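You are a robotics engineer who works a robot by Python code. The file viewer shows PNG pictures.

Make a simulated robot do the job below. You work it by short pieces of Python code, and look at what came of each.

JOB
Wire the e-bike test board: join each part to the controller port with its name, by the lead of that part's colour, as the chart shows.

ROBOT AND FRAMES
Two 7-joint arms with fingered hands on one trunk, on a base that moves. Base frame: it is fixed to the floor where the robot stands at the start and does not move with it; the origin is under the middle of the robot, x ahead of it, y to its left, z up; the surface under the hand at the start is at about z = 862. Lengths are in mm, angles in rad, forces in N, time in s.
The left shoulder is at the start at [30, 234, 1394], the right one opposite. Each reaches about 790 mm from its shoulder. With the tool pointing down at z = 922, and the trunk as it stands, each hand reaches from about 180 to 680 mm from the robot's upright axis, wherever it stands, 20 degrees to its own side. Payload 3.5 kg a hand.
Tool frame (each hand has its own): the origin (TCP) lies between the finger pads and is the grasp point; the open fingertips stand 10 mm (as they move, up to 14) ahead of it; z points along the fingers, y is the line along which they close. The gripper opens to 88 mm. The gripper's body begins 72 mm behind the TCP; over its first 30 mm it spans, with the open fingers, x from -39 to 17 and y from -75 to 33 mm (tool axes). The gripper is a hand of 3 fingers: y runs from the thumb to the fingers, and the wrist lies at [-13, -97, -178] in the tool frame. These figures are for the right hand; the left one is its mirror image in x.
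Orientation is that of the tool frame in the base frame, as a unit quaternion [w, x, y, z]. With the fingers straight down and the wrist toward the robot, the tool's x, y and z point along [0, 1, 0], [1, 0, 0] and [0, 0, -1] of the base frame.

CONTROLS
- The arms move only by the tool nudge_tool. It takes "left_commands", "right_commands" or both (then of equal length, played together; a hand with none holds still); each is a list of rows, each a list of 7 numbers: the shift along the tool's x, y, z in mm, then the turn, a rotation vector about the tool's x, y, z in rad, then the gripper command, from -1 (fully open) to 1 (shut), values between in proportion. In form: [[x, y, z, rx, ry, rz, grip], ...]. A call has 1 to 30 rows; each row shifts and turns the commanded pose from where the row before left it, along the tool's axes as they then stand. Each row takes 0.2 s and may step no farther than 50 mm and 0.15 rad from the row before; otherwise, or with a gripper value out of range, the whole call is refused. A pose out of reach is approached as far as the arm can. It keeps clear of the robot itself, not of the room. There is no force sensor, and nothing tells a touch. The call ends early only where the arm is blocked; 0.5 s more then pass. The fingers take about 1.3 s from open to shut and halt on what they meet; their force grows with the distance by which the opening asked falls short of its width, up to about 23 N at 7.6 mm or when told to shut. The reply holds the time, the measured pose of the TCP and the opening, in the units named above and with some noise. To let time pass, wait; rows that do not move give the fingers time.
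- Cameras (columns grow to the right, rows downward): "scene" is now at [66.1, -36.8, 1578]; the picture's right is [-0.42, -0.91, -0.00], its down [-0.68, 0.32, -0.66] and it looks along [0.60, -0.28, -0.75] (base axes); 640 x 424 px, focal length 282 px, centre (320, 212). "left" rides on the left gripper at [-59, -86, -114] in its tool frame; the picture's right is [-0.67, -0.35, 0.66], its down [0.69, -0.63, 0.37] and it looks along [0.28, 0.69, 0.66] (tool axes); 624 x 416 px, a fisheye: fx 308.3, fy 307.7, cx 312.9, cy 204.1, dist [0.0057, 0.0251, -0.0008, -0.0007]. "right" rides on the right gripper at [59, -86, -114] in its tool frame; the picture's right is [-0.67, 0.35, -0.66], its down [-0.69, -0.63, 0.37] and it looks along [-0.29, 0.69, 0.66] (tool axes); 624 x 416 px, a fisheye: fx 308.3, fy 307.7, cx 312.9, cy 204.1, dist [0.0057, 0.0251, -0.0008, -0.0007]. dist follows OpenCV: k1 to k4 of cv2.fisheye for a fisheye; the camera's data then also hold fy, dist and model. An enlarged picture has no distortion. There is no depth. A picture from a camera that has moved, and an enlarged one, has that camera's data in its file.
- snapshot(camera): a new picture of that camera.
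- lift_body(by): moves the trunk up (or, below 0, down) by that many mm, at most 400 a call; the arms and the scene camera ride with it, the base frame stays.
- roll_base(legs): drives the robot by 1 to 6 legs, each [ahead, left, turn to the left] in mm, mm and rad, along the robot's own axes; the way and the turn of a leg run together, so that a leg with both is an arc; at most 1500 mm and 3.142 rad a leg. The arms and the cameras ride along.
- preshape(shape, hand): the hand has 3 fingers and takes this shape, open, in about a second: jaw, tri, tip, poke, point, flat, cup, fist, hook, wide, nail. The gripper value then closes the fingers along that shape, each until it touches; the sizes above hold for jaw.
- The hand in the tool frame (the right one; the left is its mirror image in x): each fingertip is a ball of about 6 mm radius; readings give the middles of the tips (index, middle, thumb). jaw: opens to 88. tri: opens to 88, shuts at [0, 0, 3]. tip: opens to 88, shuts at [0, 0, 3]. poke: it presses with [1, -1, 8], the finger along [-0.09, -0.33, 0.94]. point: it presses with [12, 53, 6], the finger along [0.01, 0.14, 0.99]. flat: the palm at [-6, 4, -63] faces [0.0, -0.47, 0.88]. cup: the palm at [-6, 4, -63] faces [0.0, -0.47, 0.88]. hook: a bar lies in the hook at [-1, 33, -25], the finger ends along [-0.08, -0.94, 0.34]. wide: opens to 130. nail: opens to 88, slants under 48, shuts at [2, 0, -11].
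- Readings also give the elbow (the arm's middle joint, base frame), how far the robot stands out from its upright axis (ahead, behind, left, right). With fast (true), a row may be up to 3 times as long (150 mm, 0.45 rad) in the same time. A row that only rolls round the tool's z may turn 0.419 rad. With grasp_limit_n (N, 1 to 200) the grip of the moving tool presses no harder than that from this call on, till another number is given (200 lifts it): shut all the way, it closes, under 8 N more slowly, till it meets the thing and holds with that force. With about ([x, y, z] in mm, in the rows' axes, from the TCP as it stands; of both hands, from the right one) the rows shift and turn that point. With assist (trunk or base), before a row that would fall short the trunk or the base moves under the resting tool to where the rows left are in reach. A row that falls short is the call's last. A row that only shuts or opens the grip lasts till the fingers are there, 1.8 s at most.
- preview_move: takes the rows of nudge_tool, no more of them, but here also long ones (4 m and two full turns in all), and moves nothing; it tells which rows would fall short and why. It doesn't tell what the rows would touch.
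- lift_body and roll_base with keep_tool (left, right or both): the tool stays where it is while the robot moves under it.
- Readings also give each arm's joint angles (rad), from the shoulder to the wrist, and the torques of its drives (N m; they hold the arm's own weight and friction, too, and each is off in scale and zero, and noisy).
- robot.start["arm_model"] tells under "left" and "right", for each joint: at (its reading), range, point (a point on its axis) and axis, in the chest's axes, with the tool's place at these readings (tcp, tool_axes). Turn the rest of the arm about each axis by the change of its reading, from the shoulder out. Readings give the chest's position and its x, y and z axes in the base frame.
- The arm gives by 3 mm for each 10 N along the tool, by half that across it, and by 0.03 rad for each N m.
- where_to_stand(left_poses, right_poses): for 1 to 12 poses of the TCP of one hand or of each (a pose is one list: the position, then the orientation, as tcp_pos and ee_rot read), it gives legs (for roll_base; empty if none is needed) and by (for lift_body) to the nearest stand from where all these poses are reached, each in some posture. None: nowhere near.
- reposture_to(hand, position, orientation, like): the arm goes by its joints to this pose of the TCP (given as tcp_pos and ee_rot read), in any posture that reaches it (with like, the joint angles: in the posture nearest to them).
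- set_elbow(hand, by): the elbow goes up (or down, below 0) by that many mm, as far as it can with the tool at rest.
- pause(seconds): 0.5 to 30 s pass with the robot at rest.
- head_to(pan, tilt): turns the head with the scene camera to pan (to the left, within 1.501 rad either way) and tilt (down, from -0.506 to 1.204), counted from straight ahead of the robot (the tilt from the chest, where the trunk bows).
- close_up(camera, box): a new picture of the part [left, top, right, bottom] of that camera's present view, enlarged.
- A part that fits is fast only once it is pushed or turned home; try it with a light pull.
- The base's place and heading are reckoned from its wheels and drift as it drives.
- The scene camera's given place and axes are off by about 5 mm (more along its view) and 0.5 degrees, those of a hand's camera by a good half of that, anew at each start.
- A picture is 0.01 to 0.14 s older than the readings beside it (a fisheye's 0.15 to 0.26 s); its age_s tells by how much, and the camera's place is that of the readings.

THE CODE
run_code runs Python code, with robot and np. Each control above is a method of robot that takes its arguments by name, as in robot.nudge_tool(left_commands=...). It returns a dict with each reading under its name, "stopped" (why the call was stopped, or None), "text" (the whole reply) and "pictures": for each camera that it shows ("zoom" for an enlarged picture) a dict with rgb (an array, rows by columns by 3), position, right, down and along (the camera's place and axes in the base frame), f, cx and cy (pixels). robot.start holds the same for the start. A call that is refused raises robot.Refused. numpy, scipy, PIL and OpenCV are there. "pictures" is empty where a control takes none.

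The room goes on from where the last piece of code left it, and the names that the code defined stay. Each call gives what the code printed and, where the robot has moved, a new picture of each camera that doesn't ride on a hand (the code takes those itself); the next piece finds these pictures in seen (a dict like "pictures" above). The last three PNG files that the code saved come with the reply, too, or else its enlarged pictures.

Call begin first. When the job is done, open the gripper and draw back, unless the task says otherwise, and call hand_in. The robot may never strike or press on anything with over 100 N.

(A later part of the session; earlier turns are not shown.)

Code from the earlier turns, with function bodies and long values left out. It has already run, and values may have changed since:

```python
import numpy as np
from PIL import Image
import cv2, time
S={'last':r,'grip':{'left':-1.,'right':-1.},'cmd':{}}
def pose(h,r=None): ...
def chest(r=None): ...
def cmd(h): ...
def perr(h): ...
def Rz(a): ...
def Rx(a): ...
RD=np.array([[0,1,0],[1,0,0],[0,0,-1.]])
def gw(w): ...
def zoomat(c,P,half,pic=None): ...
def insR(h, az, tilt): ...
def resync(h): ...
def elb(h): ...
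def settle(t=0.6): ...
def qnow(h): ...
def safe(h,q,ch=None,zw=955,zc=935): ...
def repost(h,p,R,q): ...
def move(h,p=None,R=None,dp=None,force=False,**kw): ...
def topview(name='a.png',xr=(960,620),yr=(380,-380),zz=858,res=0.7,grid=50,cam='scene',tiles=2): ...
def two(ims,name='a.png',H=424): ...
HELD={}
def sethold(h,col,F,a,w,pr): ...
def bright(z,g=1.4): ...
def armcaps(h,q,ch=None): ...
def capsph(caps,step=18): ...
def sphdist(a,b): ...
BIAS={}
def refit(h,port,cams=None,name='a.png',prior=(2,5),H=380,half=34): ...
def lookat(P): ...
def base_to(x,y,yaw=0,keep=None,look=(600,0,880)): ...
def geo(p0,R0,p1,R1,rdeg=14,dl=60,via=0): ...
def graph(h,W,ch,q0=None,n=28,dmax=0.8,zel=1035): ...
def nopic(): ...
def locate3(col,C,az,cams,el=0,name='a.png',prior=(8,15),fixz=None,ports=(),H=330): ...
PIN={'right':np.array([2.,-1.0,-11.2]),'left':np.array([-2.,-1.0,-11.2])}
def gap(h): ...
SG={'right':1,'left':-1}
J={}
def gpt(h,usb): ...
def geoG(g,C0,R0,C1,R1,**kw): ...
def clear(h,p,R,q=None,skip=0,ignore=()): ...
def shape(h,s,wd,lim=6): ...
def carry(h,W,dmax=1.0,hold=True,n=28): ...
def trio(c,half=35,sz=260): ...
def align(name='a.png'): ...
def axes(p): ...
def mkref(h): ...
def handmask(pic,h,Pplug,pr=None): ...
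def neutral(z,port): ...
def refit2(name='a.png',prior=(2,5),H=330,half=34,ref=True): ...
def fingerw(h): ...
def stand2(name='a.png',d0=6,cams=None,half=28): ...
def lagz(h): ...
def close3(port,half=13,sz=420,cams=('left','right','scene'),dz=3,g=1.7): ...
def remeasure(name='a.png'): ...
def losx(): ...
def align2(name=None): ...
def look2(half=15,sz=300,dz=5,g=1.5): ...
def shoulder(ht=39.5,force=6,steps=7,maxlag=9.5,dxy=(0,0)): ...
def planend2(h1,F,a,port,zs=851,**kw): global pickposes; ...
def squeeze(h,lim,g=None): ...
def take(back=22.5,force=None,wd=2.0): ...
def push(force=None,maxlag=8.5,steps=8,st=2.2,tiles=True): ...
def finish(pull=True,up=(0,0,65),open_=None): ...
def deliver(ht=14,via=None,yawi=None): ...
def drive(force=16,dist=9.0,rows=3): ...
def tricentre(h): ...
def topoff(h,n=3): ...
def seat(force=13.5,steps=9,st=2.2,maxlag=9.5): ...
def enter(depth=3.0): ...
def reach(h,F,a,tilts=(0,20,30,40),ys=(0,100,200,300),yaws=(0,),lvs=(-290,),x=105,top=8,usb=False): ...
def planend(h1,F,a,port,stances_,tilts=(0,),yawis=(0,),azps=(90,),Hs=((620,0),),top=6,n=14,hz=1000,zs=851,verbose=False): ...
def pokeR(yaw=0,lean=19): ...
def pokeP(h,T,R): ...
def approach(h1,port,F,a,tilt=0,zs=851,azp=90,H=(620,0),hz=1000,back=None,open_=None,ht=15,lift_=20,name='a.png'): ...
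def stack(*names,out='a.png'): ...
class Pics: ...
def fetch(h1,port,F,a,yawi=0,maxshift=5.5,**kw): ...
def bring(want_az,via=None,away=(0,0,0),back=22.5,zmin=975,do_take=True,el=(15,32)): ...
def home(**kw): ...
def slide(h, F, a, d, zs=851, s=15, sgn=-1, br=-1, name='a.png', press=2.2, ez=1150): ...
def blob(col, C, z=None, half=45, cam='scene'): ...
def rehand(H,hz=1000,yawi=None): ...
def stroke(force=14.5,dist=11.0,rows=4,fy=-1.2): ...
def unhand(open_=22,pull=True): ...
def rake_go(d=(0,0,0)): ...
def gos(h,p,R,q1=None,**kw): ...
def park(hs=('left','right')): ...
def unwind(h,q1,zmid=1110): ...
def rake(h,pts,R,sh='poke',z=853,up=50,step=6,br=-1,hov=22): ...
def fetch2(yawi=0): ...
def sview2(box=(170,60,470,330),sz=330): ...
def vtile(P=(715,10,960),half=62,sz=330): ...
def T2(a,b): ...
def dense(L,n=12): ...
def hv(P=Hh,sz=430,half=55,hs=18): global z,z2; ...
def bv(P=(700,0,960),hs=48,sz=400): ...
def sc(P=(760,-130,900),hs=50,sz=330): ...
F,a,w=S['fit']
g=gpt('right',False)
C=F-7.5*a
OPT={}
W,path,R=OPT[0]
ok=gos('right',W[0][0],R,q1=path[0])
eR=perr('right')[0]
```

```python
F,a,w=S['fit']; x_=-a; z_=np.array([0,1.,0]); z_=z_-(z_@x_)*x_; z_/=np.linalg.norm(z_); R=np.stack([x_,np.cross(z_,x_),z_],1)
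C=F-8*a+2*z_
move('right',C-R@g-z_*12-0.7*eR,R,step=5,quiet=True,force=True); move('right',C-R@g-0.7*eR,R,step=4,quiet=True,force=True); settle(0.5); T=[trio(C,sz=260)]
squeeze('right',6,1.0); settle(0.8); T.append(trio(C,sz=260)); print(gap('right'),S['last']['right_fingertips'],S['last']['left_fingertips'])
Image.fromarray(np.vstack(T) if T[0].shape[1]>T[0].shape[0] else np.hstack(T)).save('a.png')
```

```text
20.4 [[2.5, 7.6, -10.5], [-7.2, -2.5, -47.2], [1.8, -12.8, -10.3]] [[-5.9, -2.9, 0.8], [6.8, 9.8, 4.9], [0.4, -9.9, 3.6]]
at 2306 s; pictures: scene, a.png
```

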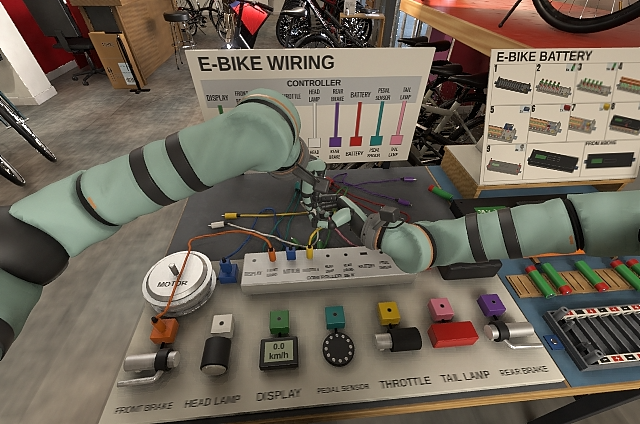

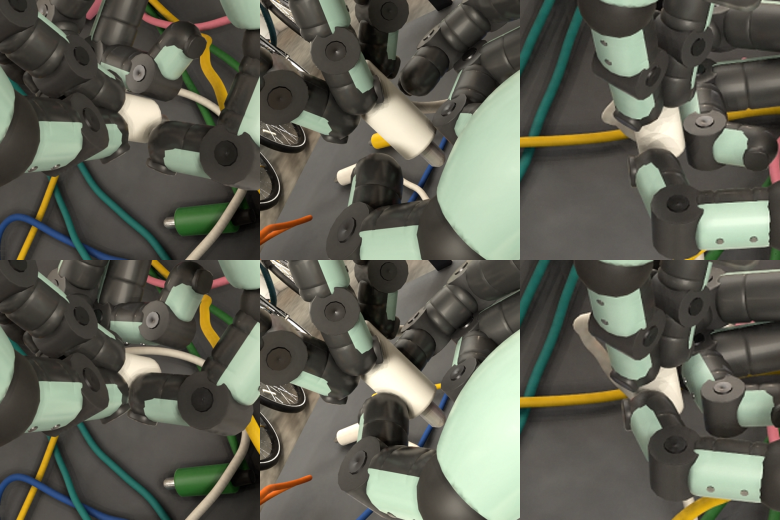

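```python
squeeze('right',12,1.0); settle(0.5); squeeze('left',6,gw(30)); settle(0.6)
HELD['right']=None; sethold('right','white',F,a,np.array([1.,0,0]),pose('right')); HELD.pop('left',None)
move('left',dp=[0,0,25],step=6,quiet=True,force=True); settle(0.5); print(gap('right'),S['last']['right_fingertips'])
T=trio(C+[0,0,15],sz=380,half=45); Image.fromarray(T).save('a.png')
```

```text
8.3 [[4.2, 0.8, -11.4], [-6.9, -1.5, -49.7], [1.1, -7.5, -12.4]]
at 2311 s; pictures: scene, a.png
```

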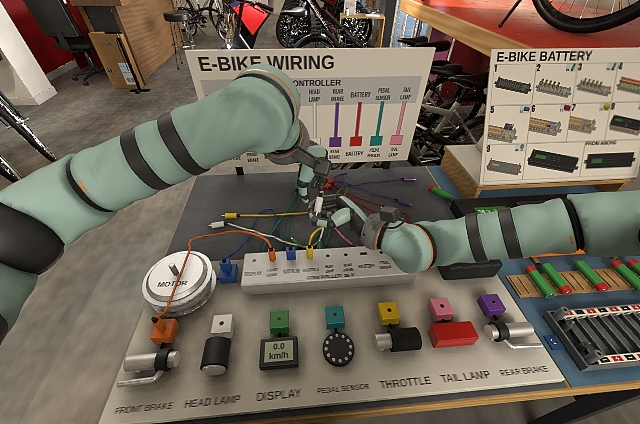

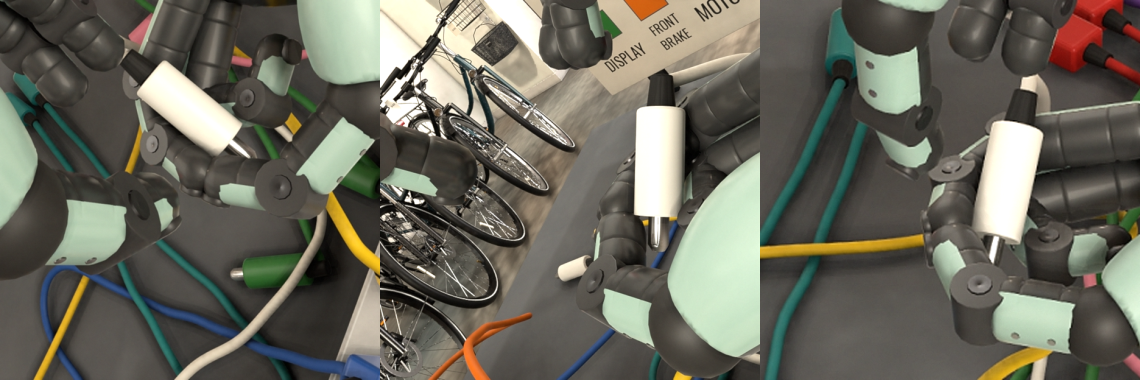

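```python
HELD.clear(); move('left',dp=[0,10,70],step=12,quiet=True,force=True)
p0,R0=cmd('left'); carry('left',geo(p0,R0,np.array([560,420,1180.]),R0,dl=70),hold=False)
p0,R0=cmd('right'); print(p0,qnow('right'))
Wp=geo(p0,R0,np.array([705,60,1020.]),R0,dl=30)+geo(np.array([705,60,1020.]),R0,np.array([712,205,1015.]),R0,dl=30)+geo(np.array([712,205,1015.]),R0,np.array([715,215,925.]),Rx(55)@RD,dl=25)
path,c=graph('right',Wp,chest(),q0=qnow('right'),dmax=0.6); print(c,None if not path else [q.round(1) for q in path[::3]], None if not path else [clear('right',*w_,q)[:1] for w_,q in zip(Wp[-4:],path[-4:])])
lookat((680,120,930)); Image.fromarray(sc((680,120,930),hs=55,sz=420)).save('a.png')
```

```text
[640.95  43.69 986.07] [ 1.57  0.98 -1.82  1.81 -1.02 -0.64 -1.8 ]
0.6642326765036765 [array([ 1.6,  1. , -1.8,  1.7, -1.1, -0.6, -1.7]), array([ 1.7,  0.8, -1.8,  1.5, -1.2, -0.5, -1.6]), array([ 1.7,  0.6, -1.8,  1.3, -0.9, -0.5, -1.8]), array([ 1.8,  0.4, -1.9,  1.2, -0.6, -0.4, -2.1])] [[('plug_c_yellow', 31)], [('plug_c_yellow', 31)], [('plug_c_orange', 28)], [('plug_c_orange', 21)]]
at 2322 s; pictures: scene, a.png
```

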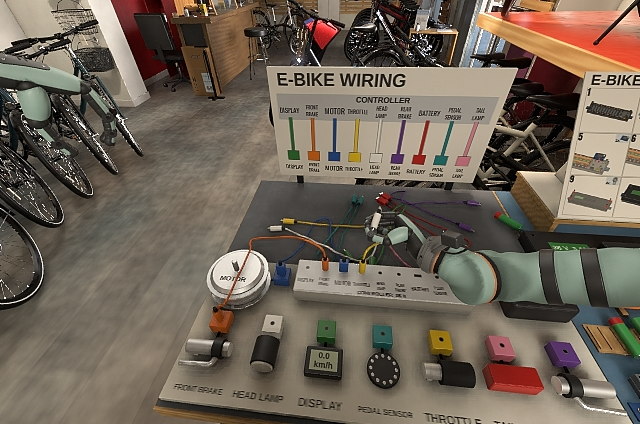

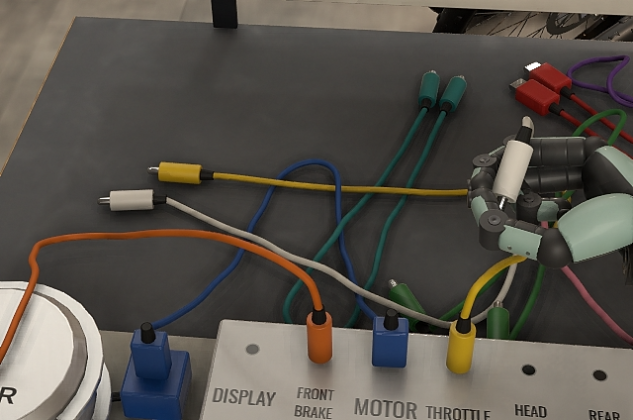

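```python
T=[]; P_=(700,140,930)
move('right',[665,75,1003],step=4,quiet=True,force=True); T.append(sc(P_,hs=55))
move('right',[712,135,1012],step=5,quiet=True,force=True); T.append(sc(P_,hs=55))
move('right',[714,215,1005],step=6,quiet=True,force=True); T.append(sc(P_,hs=55)); print(qnow('right'),elb('right'))
T.append(T[-1]*0); Image.fromarray(np.vstack([np.hstack(T[:2]),np.hstack(T[2:])])).save('a.png')
```

```text
[ 1.71  0.46 -1.75  1.26 -0.82 -0.47 -1.87] [ 473.41 -183.86 1130.  ]
at 2332 s; pictures: scene, a.png
```

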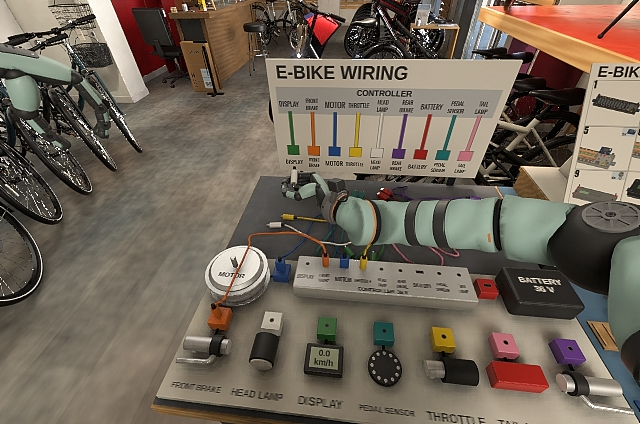

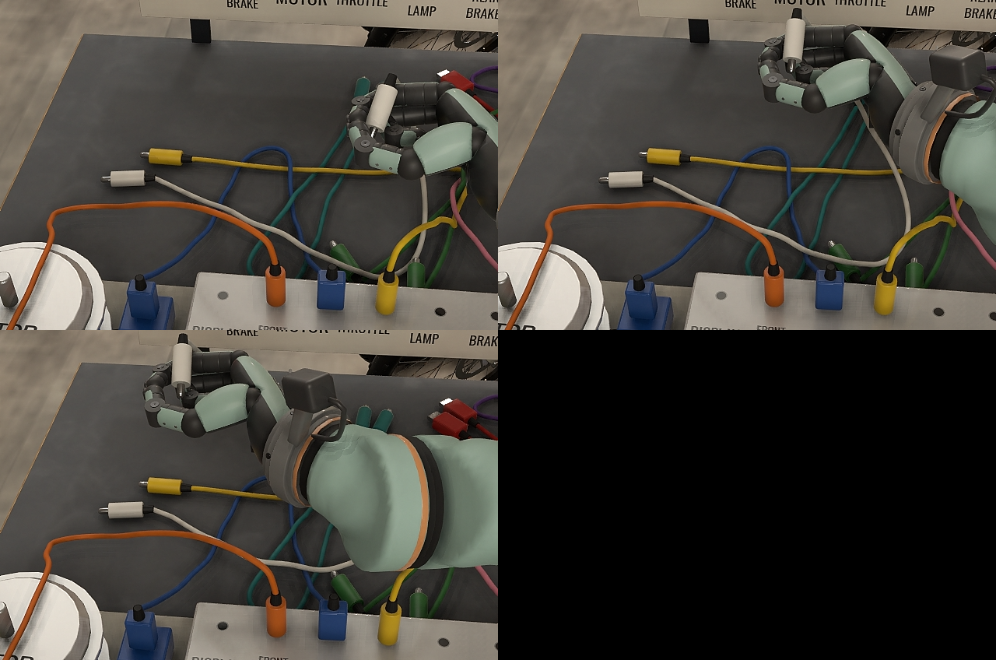

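```python
T=[]; P_=(715,190,910)
move('right',[712,222,965],Rx(76)@RD,step=5,rstep=0.02,quiet=True,force=True); T.append(sc(P_,hs=50)); print(clear('right',*cmd('right'),qnow('right')))
move('right',[712,225,930],Rx(64)@RD,step=4,rstep=0.02,quiet=True,force=True); T.append(sc(P_,hs=50)); print(clear('right',*cmd('right'),qnow('right')))
print(qnow('right'),elb('right'),perr('right')[0])
Image.fromarray(np.hstack(T)).save('a.png')
```

```text
[('plug_c_yellow', 11), ('plug_c_blue', 12), ('plug_c_orange', 18)]
[('plug_c_orange', 10), ('plug_c_blue', 11), ('plug_c_yellow', 13)]
[ 1.88  0.31 -2.08  1.18 -0.52 -0.39 -2.13] [ 471.06 -133.18 1162.2 ] [-0.07  0.39 -0.7 ]
at 2337 s; pictures: scene, a.png
```

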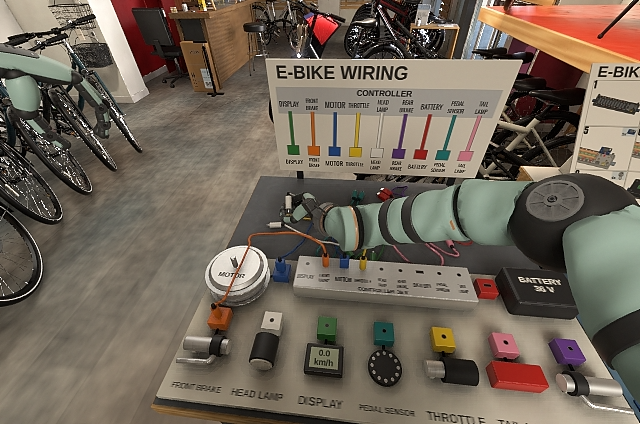

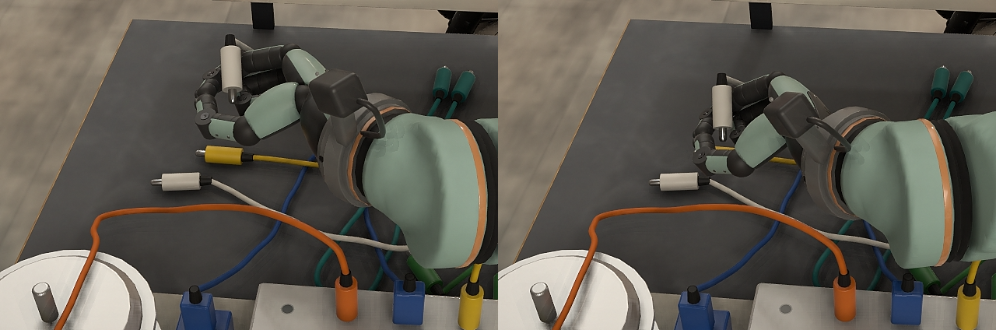

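```python
T=[]
for p_,an in (([704,226,912],52),([696,226,897],40)):
    move('right',p_,Rx(an)@RD,step=4,rstep=0.025,quiet=True,force=True); settle(0.5); T.append(sc(P_,hs=50)); print(clear('right',*cmd('right'),qnow('right')),qnow('right'))
Image.fromarray(np.hstack(T)).save('a.png')
```

```text
[('plug_c_orange', 10), ('plug_c_blue', 20), ('ctrl', 32)] [ 2.04  0.2  -2.29  1.19 -0.27 -0.31 -2.25]
[('plug_c_orange', 16), ('plug_p_blue', 31), ('ctrl', 33)] [ 2.16  0.07 -2.45  1.18  0.1  -0.19 -2.53]
at 2342 s; pictures: scene, a.png
```

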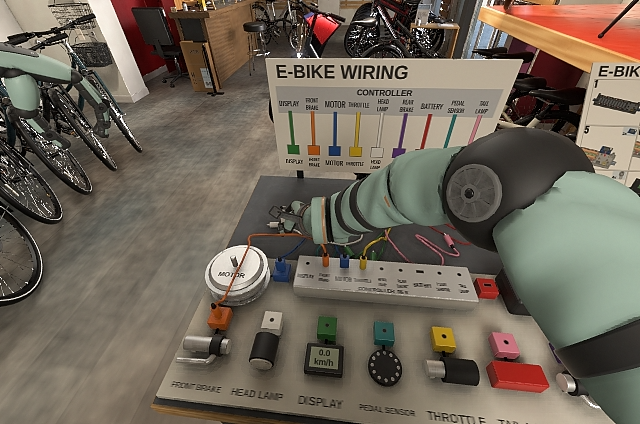

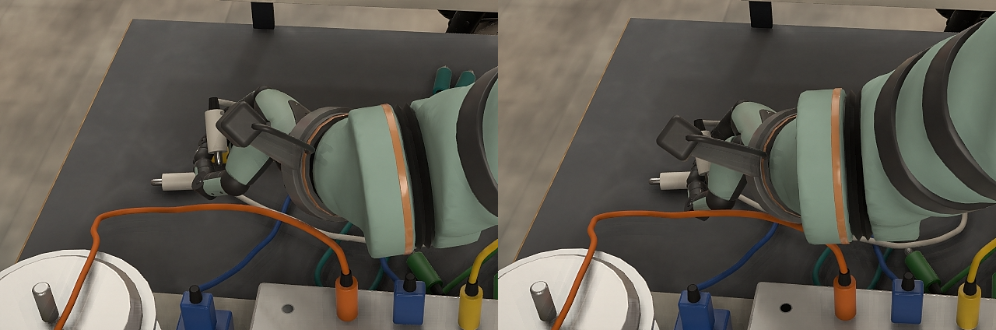

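```python
C_=pose('right')[0]; two([zoomat('right',C_,90)['rgb'],zoomat('left',C_,40)['rgb']],'a.png',H=480); print(S['last']['right_fingertips'])
```

```text
[[4.4, 1.1, -11.9], [-6.8, -1.8, -50.1], [0.8, -6.3, -12.6]]
at 2342 s; pictures: a.png
```

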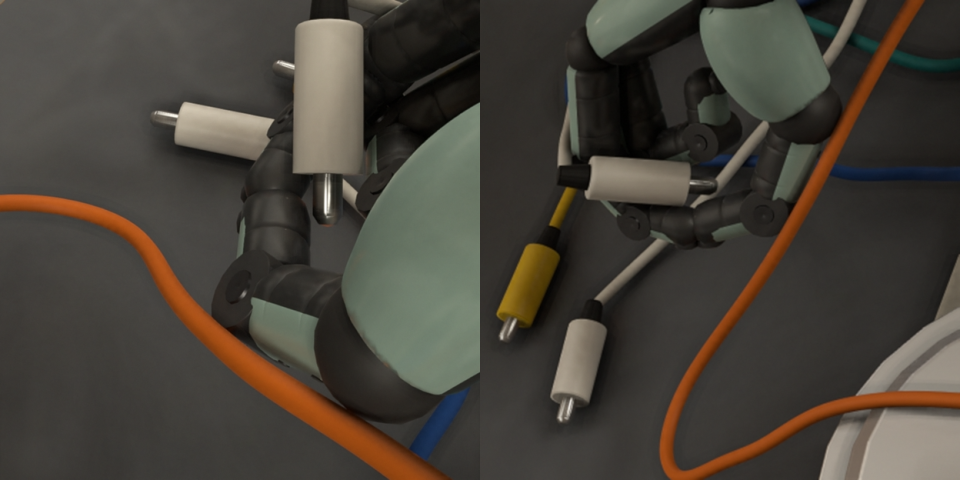

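```python
T=[]
for p_,an in (([702,222,888],26),([702,220,882],12)):
    move('right',p_,Rx(an)@RD,step=4,rstep=0.04,quiet=True,force=True); settle(0.5); C_=pose('right')[0]; T+= [cv2.resize(zoomat('right',C_,90)['rgb'],(330,330)),cv2.resize(zoomat('left',C_,40)['rgb'],(330,330))]; print(clear('right',*cmd('right'),qnow('right')),qnow('right'),perr('right')[0])
Image.fromarray(np.hstack(T)).save('a.png')
```

```text
[('plug_c_orange', 16), ('plug_p_blue', 30), ('ctrl', 33)] [ 2.16  0.07 -2.45  1.18  0.1  -0.19 -2.53] [-5.85  3.47  8.  ]
[('plug_c_orange', 16), ('plug_p_blue', 30), ('ctrl', 33)] [ 2.16  0.07 -2.45  1.18  0.1  -0.19 -2.53] [-5.85  5.47 14.  ]
at 2346 s; pictures: scene, a.png
```

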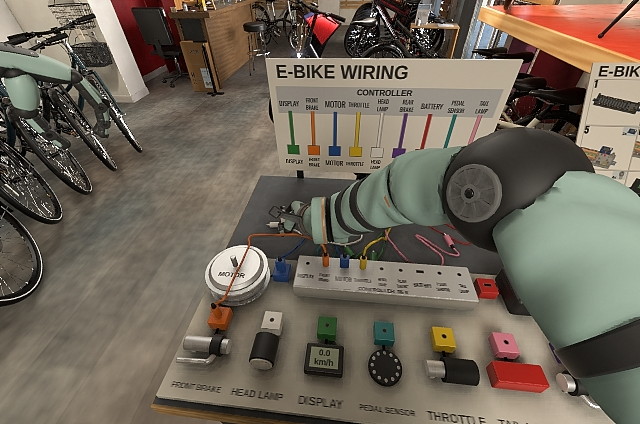

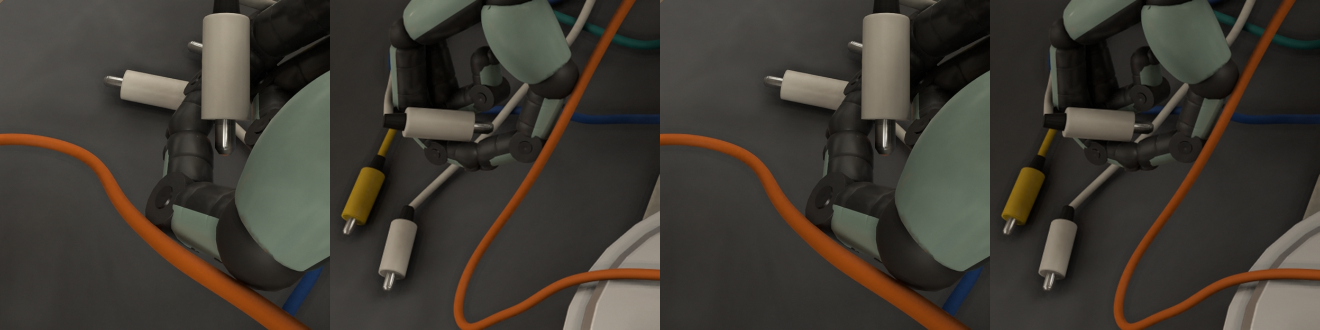

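```python
r=robot.preview_move(right_commands=[[0,0,0,0,0.1,0,1.0]]); print(r['text'][:900]); r=robot.preview_move(right_commands=[[0,0,0,0,-0.1,0,1.0]]); print(r['text'][:900])
resync('right'); print(cmd('right'),pose('right')); nopic()
```

```text
every row is in reach
right fingertips at the last pose, as now bent (base frame): [[675.0, -194.0, 907.0], [660.0, -227.0, 926.0], [667.0, -194.0, 905.0]]
right hand would fall short: row 1 (row 1: the arm would meet the robot's body; short by 0.0 mm and 0.105 rad; another posture of the arm reaches the last pose; with assist the robot looks for a place from which the rows are in reach)
right fingertips at the last pose, as now bent (base frame): [[676.0, -192.0, 908.0], [662.0, -220.0, 934.0], [668.0, -193.0, 907.0]]
(array([696.15, 225.47, 896.  ]), array([[-0.  ,  1.  ,  0.  ],
       [ 0.76, -0.  ,  0.64],
       [ 0.64,  0.  , -0.76]])) (array([696.15, 225.47, 896.  ]), array([[-0.  ,  1.  ,  0.  ],
       [ 0.76, -0.  ,  0.64],
       [ 0.64,  0.  , -0.76]]))
at 2346 s; pictures: scene, a.png
```

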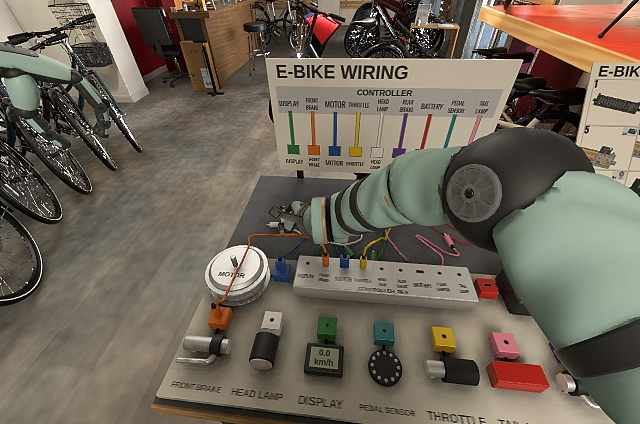

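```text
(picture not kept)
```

```python
base_to(90,180,0,keep='right',look=(620,150,890)); resync('right'); print(pose('right')[0],qnow('right'))
T=[]
for p_,an in (([702,222,888],26),([702,220,882],12)):
    move('right',p_,Rx(an)@RD,step=4,rstep=0.04,quiet=True,force=True); settle(0.5); C_=pose('right')[0]; T+= [cv2.resize(zoomat('right',C_,90)['rgb'],(330,330)),cv2.resize(zoomat('left',C_,40)['rgb'],(330,330))]; print(clear('right',*cmd('right'),qnow('right')),qnow('right'),perr('right')[0])
Image.fromarray(np.hstack(T)).save('a.png')
```

```text
reloc shift [ 0.9  -0.89] deg 0.10 res [0.46 0.4  0.29 0.25 0.27]
stance [  86.6  180.8   -0.2 -244. ]
[695.65 225.67 896.2 ] [ 2.09  0.47 -2.34  1.49 -0.07 -0.3  -2.68]
[('mat', 28), ('plug_p_blue', 32), ('plug_c_orange', 34)] [ 2.24  0.26 -2.56  1.42  0.23 -0.16 -2.87] [-0.71  1.04  0.6 ]
[('mat', 28), ('plug_p_blue', 31), ('plug_c_orange', 34)] [ 2.24  0.25 -2.56  1.42  0.29 -0.17 -2.96] [-1.68  1.62  5.3 ]
at 2355 s; pictures: scene, a.png
```

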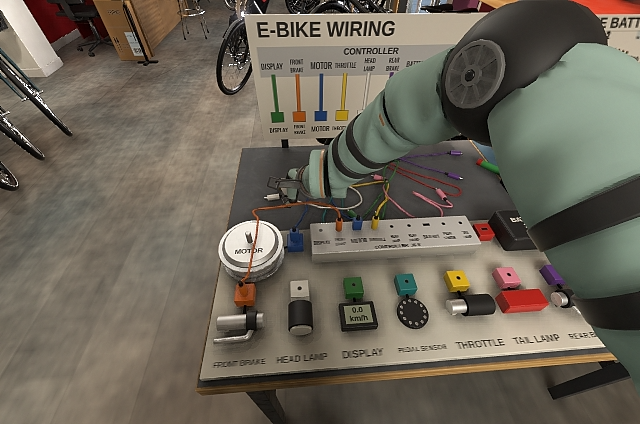

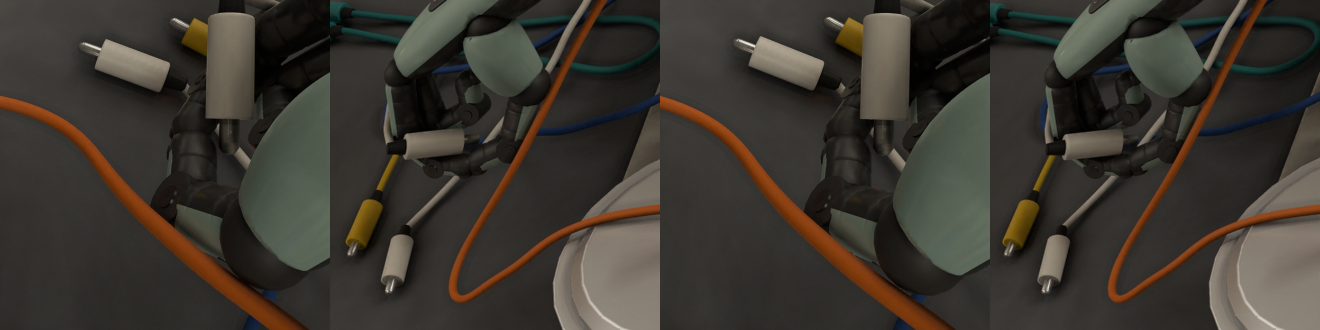

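```python
resync('right'); C_=pose('right')[0]+[35,-5,25]; two([bright(zoomat('right',C_,90),1.5),bright(zoomat('left',C_,36),1.5)],'a.png',H=600); print(S['last']['right_fingertips'],pose('right'))
```

```text
[[4.4, 1.1, -11.9], [-6.8, -1.8, -50.1], [0.8, -6.3, -12.6]] (array([700.32, 221.62, 887.3 ]), array([[-0.01,  1.  ,  0.  ],
       [ 0.91,  0.01,  0.42],
       [ 0.42,  0.01, -0.91]]))
at 2355 s; pictures: a.png
```

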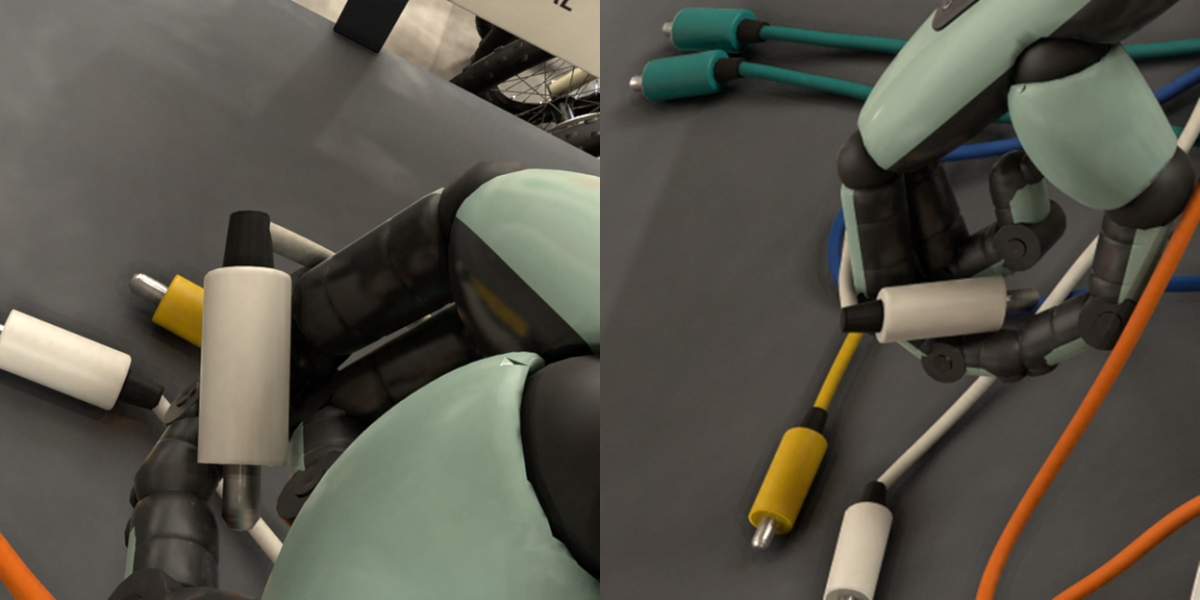

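```python
T=[]; R0=Rx(27)@RD
def lt(): 
    return cv2.resize(bright(zoomat('left',(725,225,880),45),1.4),(330,330))
move('right',[692,240,880],R0,step=4,quiet=True,force=True); settle(0.5); T.append(lt()); print(qnow('right'),perr('right')[0])
move('right',[690,220,878],R0,step=4,quiet=True,force=True); settle(0.5); T.append(lt())
move('right',[690,195,884],R0,step=4,quiet=True,force=True); settle(0.5); T.append(lt()); print(clear('right',*cmd('right'),qnow('right')),qnow('right'),perr('right')[0])
Image.fromarray(np.hstack(T)).save('a.png')
```

```text
[ 2.24  0.22 -2.55  1.42  0.23 -0.19 -2.83] [-0.06 -0.04 -0.2 ]
[('plug_c_orange', 9), ('mat', 24), ('ctrl', 27)] [ 2.21  0.34 -2.55  1.51  0.07 -0.23 -2.76] [ 0.34  1.71 -0.1 ]
at 2362 s; pictures: scene, a.png
```

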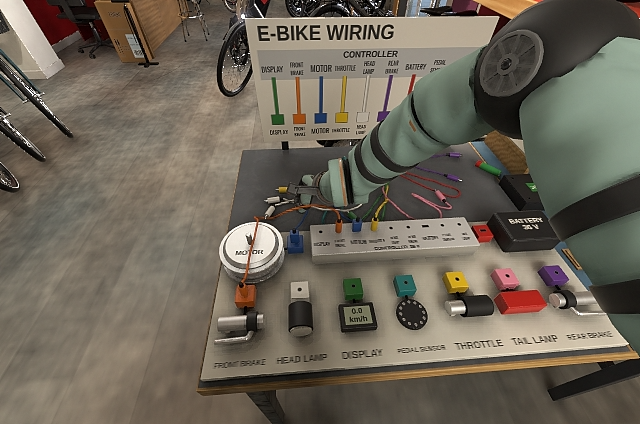

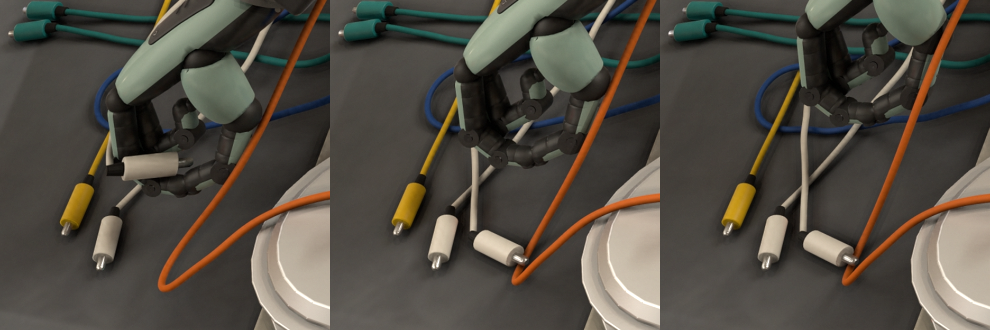

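```python
move('right',[715,200,905],Rx(32)@RD,step=6,quiet=True,force=True); move('right',[715,190,990],Rx(35)@RD,step=12,quiet=True,force=True)
p0,R0=cmd('right'); carry('right',geo(p0,R0,np.array([620,-60,1090.]),Rx(40)@RD,dl=70),hold=False); print(qnow('right'))
lookat((700,150,870)); topview('a.png',xr=(900,560),yr=(360,-120),res=0.45,tiles=2)
```

```text
Traceback (most recent call last):
  File "code316", line 2, in <module>
    p0,R0=cmd('right'); carry('right',geo(p0,R0,np.array([620,-60,1090.]),Rx(40)@RD,dl=70),hold=False); print(qnow('right'))
                        ~~~~~^^^^^^^^^^^^^^^^^^^^^^^^^^^^^^^^^^^^^^^^^^^^^^^^^^^^^^^^^^^^^^^^^^^^^^^^^
  File "code179", line 5, in carry
    path,c=graph(h,W,chest(),q0=qnow(h),dmax=dmax,n=n); assert path,c
                                                               ^^^^
AssertionError: ('break', 0)
at 2365 s; pictures: scene
```

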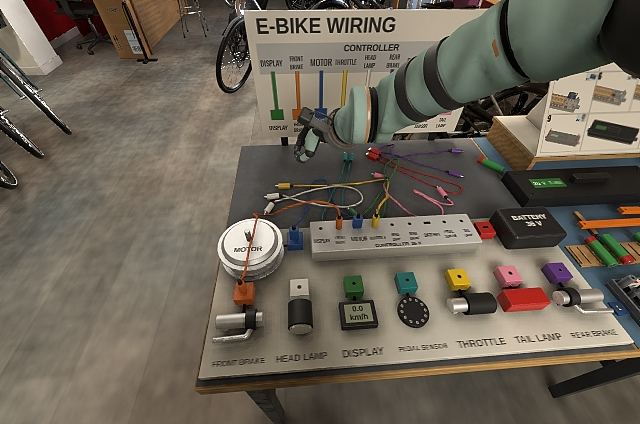

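```python
print(qnow('right'),pose('right')[0],robot.start['arm_model']['right']['range'])
try:
    park(('right',)); print(qnow('right'))
except Exception as e: print('fail',repr(e))
lookat((700,150,870)); topview('a.png',xr=(900,560),yr=(360,-120),res=0.45,tiles=2)
```

```text
[ 2.33  0.56 -2.44  1.51 -0.07 -0.02 -2.77] [715.83 189.81 990.3 ] [[-1.15192, 2.96706], [-0.40143, 2.56563], [-2.56563, 2.56563], [0.03491, 2.51327], [-2.86234, 2.86234], [-2.86234, 2.86234], [-3.00197, 3.00197]]
[ 0.61  1.74 -0.08  2.11  2.01 -1.4   0.88]
at 2377 s; pictures: scene, a.png
```

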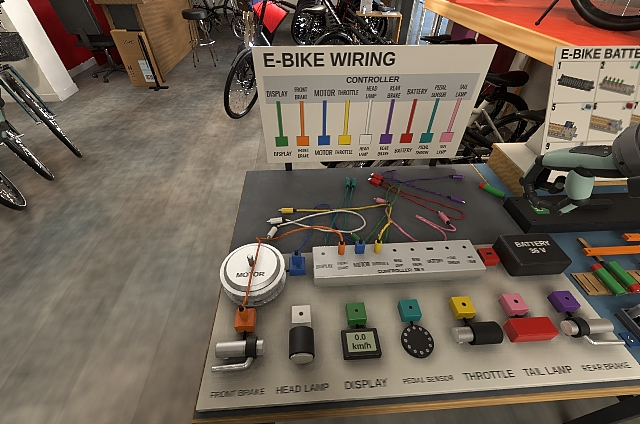

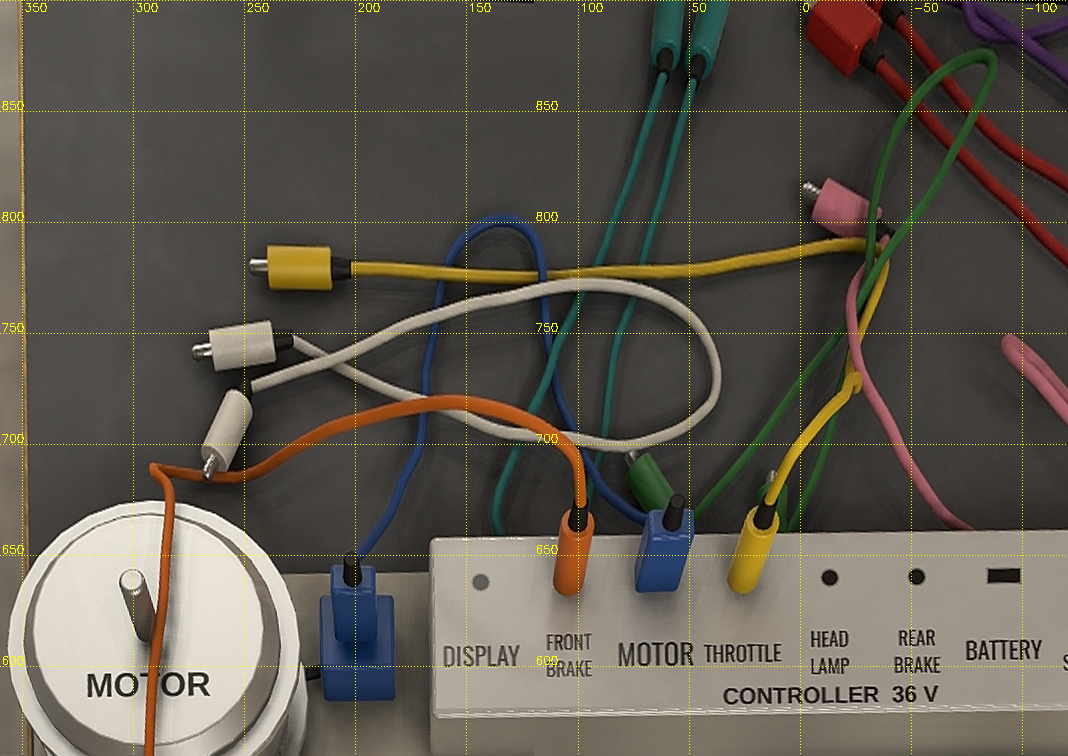

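```python
F,a,w=locate3('white',[707,258,859],160,('scene','left'),el=5,prior=(6,15),name='a.png'); print(F,a)
sts=[(90,y_,yw,-246) for y_ in (60,130,200) for yw in (0,)]+[(90,130,-20,-246),(90,130,20,-246)]
planend('left',F,a,'c_white',sts,tilts=(0,20),yawis=(0,30),azps=(90,),Hs=((640,130),),top=6)
```

```text
white front [693.53 263.93 858.46] az 155.3 el 1.8 w [-0.42 -0.91  0.  ]
[693.53 263.93 858.46] [-0.91  0.42  0.03]
3 bad 
1.7 (90, 60, 0, -246) tilt 0 azp 90 (640, 130) yawi 0 1.0 0.7 [ 1.3 -2.3  1.7 -1.4] [-2.3  0.8 -1.7] [ 1.8  1.1 -1.   2.1] [ 2.   1.4 -1.7  2.1]
1.7 (90, 60, 0, -246) tilt 0 azp 90 (640, 130) yawi 30 1.0 0.7 [ 1.3 -2.3  1.7 -1.4] [-2.3  0.8 -1.7] [ 1.8  1.1 -1.   2.1] [ 1.9  1.3 -1.4  1.3]
1.8 (90, 130, 0, -246) tilt 0 azp 90 (640, 130) yawi 0 1.1 0.7 [ 1.2 -2.3  1.7 -1.4] [-2.5  0.8 -1.4] [ 1.9  1.2 -0.9  2. ] [ 2.1  1.3 -1.7  1.9]
1.8 (90, 130, 0, -246) tilt 0 azp 90 (640, 130) yawi 30 1.1 0.7 [ 1.2 -2.3  1.7 -1.4] [-2.5  0.8 -1.4] [ 1.9  1.2 -0.9  2. ] [ 2.   1.4 -1.2  1.1]
2.0 (90, 60, 0, -246) tilt 20 azp 90 (640, 130) yawi 30 1.4 0.7 [ 0.9 -2.3  2.  -2. ] [-2.3  0.8 -1.7] [ 1.8  1.1 -1.   2.1] [ 1.9  1.3 -1.4  1.3]
2.1 (90, 60, 0, -246) tilt 20 azp 90 (640, 130) yawi 0 1.4 0.7 [ 0.9 -2.3  2.  -2. ] [-2.3  0.8 -1.7] [ 1.8  1.1 -1.   2.1] [ 2.   1.4 -1.7  2.1]
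at 2377 s; pictures: a.png
```

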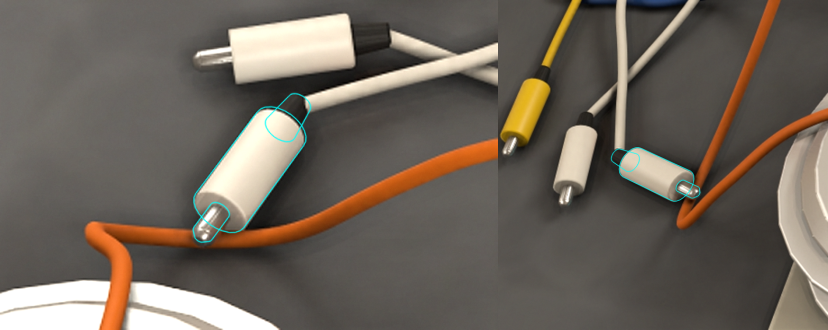

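```python
base_to(90,130,0,look=(620,130,880))
d=approach('left','c_white',F,a,H=(640,130),back=9.5,open_=22); print(d)
two([np.array(Image.open('a.png')),zoomat('left',J['F'],90)['rgb'],zoomat('scene',J['F'],25)['rgb']],'a.png',H=380)
```

```text
reloc shift [-0.26  0.69] deg -0.03 res [0.38 0.33 0.19 0.2  0.24]
stance [  89.7  125.6   -0.3 -244. ]
clear [('motor', 21), ('plug_p_blue', 31), ('board', 39)] q [ 1.7  0.5 -1.8  1.1 -2.4  1.8 -1.5]
white front [693.71 264.31 858.46] az 155.7 el 0.1 w [-0.41 -0.91 -0.  ]
shift [ 0.2  0.4 -0. ] score 54
0.417263204565425
at 2398 s; pictures: scene, a.png
```

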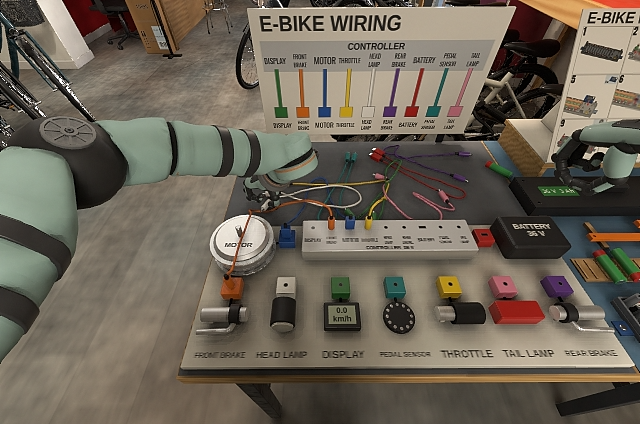

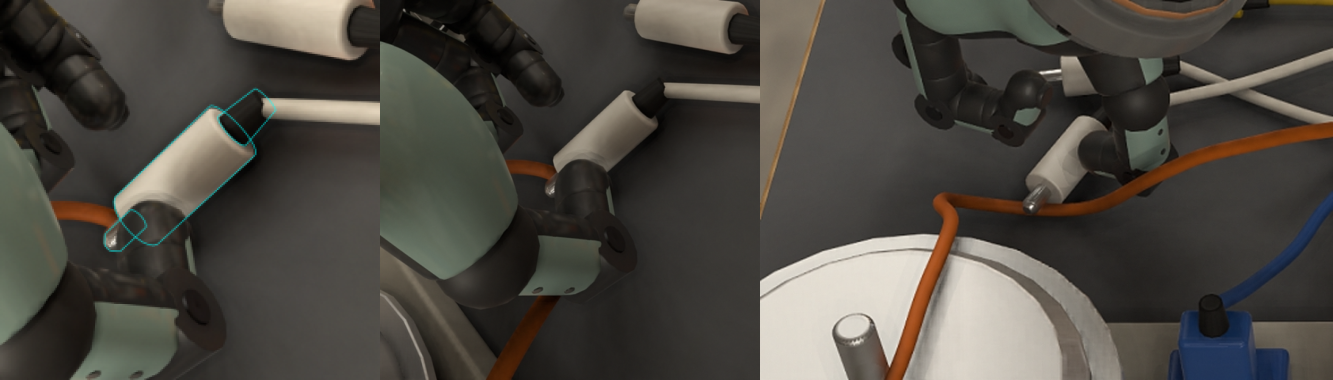

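```python
fetch2(0)
```

```text
tips z [856.1 884.3 856.5] gap 18.3 [[-4.5, 7.7, -9.5], [8.2, -2.9, -49.5], [-0.9, -10.6, -12.4]]
held [ 7.3  7.4 -8.5] [0.96 0.27 0.11] | a [ 0.27  0.6  -0.76] tip-port [ 42.7 137.4  87. ]  ties [None, None]
gap 18.3 [[-4.5, 7.7, -9.5], [8.2, -2.9, -49.5], [-0.9, -10.6, -12.4]]
pinch 12.2 behind front, outward 1.3, pivot 6.4 deg, gap 18.3
take posture [ 1.3  0.9 -1.1  2.1  0.9 -1.3  2.3] [('plug_c_orange', 64), ('plug_c_blue', 73), ('plug_c_yellow', 97)]
h2 camera says [-0.8 -0.9 -1.7] [ 0.02 -0.01 -0.  ]
at 2425 s; pictures: scene, c.png
```

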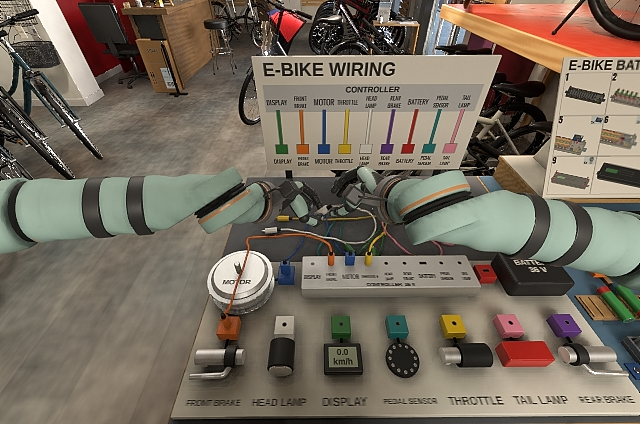

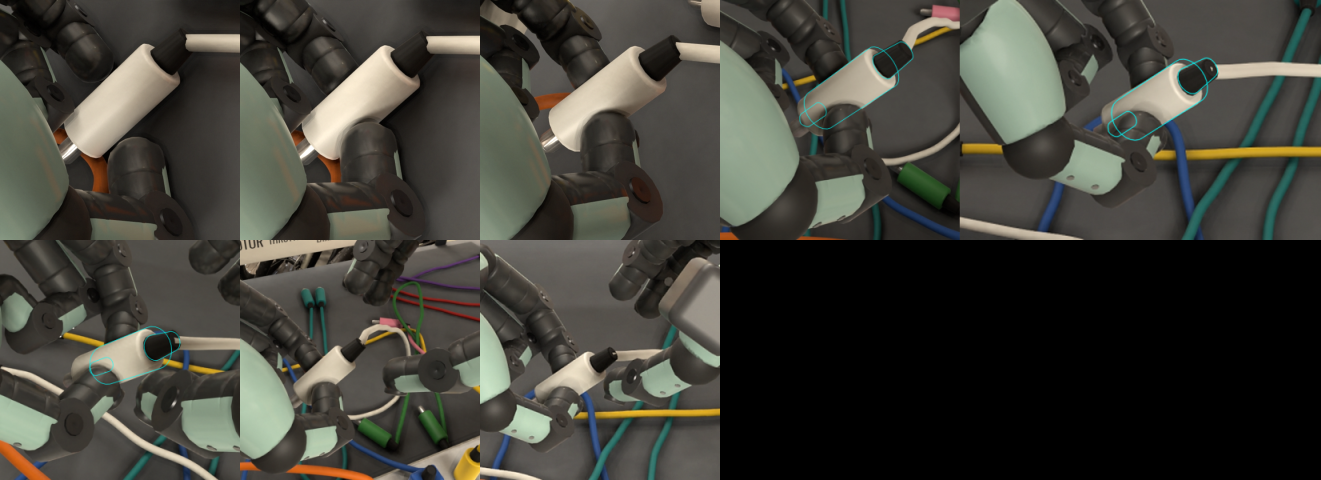

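```python
take(back=23.5,force=6,wd=0)
```

```text
[[7.8, 7.2, 3.6], [-6.9, -0.9, 3.4], [-0.7, -11.5, 3.0]] gap 14.7 w 0.2
at 2431 s; pictures: scene, b.png
```

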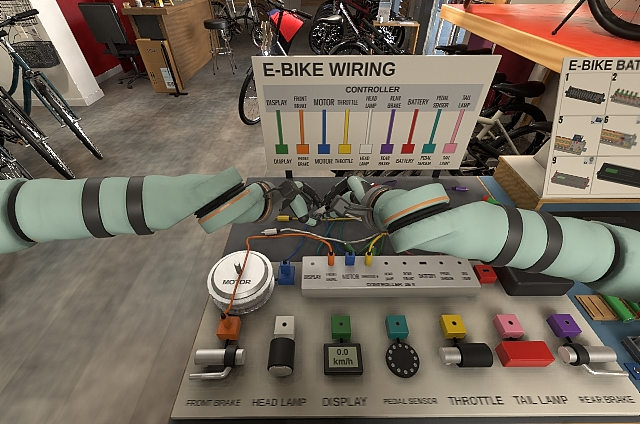

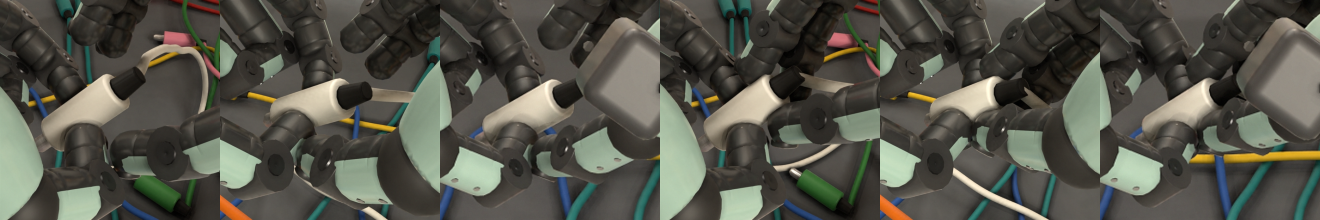

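```python
def retake(dx=None,dz=0,force=None):
    h=J['h2']; c=tricentre(h); squeeze(h,6,gw(26)); settle(0.5); p,R=cmd(h); d=np.array([c[0] if dx is None else dx,0,dz])
    move(h,dp=R@d,step=3,quiet=True,force=True); settle(0.5); squeeze(h,force or (9 if J['usb'] else 6),gw(0)); settle(0.6); F,a,w=J['seen']
    print('was',c.round(1),'now',S['last'][h+'_fingertips'],'gap %.1f'%gap(h),tricentre(h).round(1)); Image.fromarray(trio(F-18*a,sz=300,half=30)).save('b.png'); sethold(h,J['col'],F,a,w,pose(h))
retake(dx=4.0)
```

```text
was [ 3.3 -2.   3.3] now [[6.8, 3.6, 4.3], [-6.9, 6.0, 4.0], [-2.2, -12.7, 3.3]] gap 17.5 [-1.3 -2.5  3.9]
at 2436 s; pictures: scene, b.png
```

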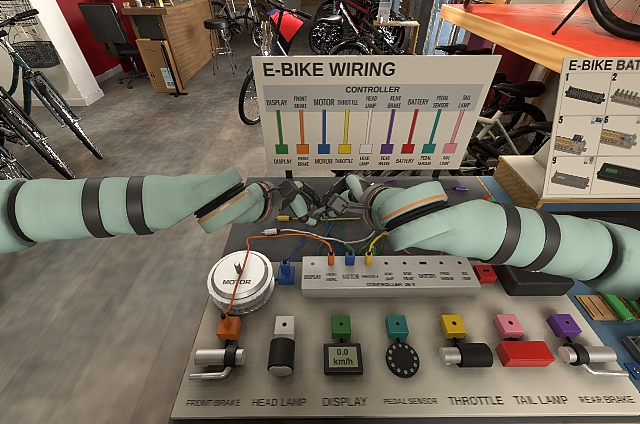

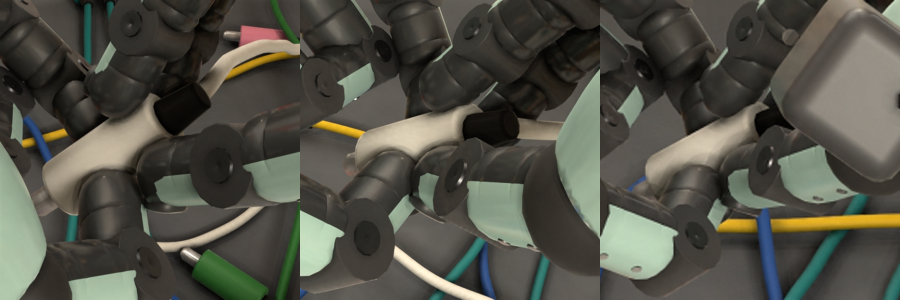

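```python
def centrehold(h):
    d=HELD[h]; c=tricentre(h); s=(d['F']-c)@d['a']; d['F']=c+s*d['a']
centrehold('right'); print(HELD['right'])
bring(135,do_take=False)
```

```text
{'col': 'white', 'F': array([-1.34, -2.49, 28.39]), 'a': array([-0.,  0.,  1.]), 'w': array([-0.01,  1.  , -0.  ])}
held [ 1.8 -1.3 28.9] [ 0.14 -0.06  0.99] | a [ 0.21  0.71 -0.67] tip-port [ 41.6 144.6  87.4]  ties [None, None]
clear at seat [('plug_c_yellow', 18), ('plug_c_blue', 46), ('board', 69)]
observer left [635. 134. 982.] view from [-0.46  0.74  0.49] dist 251 22
held [ 3.1 -4.4 28.7] [ 0.13 -0.07  0.99] | lean [-0.5 -0. ] tip-port [-2.9  2.2 15. ]  ties [[0.5, -0.1, 0.4], [0.1, -0.5, 0.9]]
right at [611.38   2.01 941.  ] w 0.1 q [ 1.54  0.97 -1.31  2.07  1.4  -1.83  2.02] elbow [ 428. -262. 1141.]
held [ 4.8 -5.9 28.8] [ 0.16 -0.1   0.98] | lean [-1.8  1.5] tip-port [-0.4  0.6  5.3]  ties [[0.6, -0.2, 0.5], [0.2, -0.6, 1.0]]
right at [609.83   3.05 937.8 ] w 0.1 q [ 1.54  0.96 -1.32  2.09  1.37 -1.87  2.05] elbow [ 429. -258. 1140.]
held [ 3.1 -5.4 27.9] [ 0.14 -0.07  0.99] | lean [ 1.3 -1.2] tip-port [ 0.3 -0.3  2.5]  ties [[0.9, 0.8, 0.0], [0.2, -0.5, 0.9]]
entered: lag [-0.05  0.52  0.72]
[[7.6, 4.1, 3.6], [-6.5, 6.5, 4.8], [0.0, -12.3, 2.3]]
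at 2456 s; pictures: scene, c.png
```

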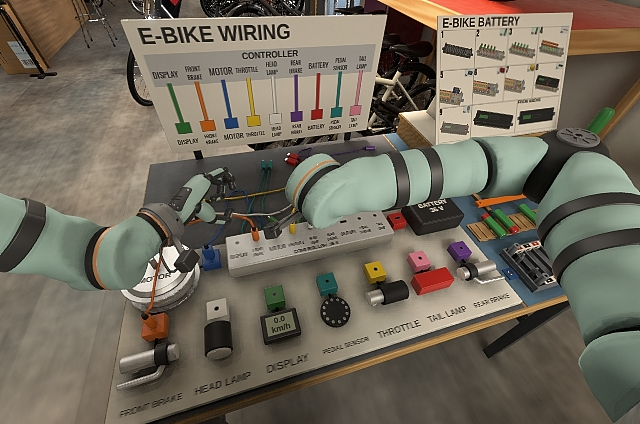

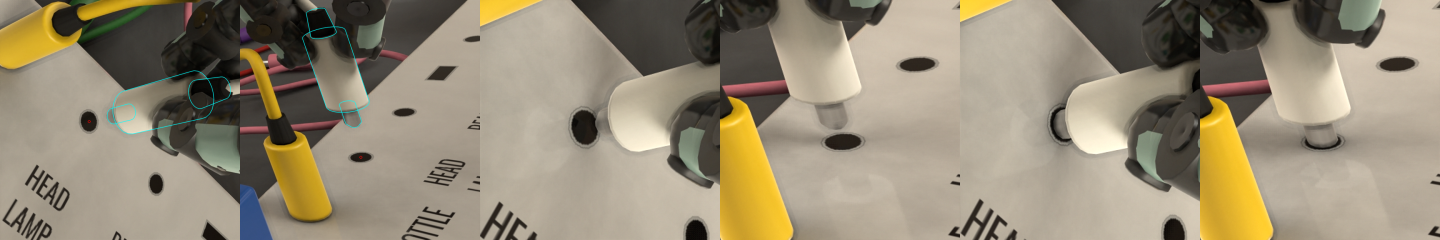

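```python
move('right',dp=[0,0,-1.5],step=3,quiet=True); t0=look2(sz=300); stroke(); settle(0.5); t1=look2(sz=300); Image.fromarray(np.hstack([t0,t1])).save('a.png')
```

```text
height 27.3 lag 5.3 top [-2.   1.3] [[8.0, 2.6, 2.9], [-5.3, 5.9, 4.9], [-0.7, -11.3, 3.4]]
at 2459 s; pictures: scene, a.png
```

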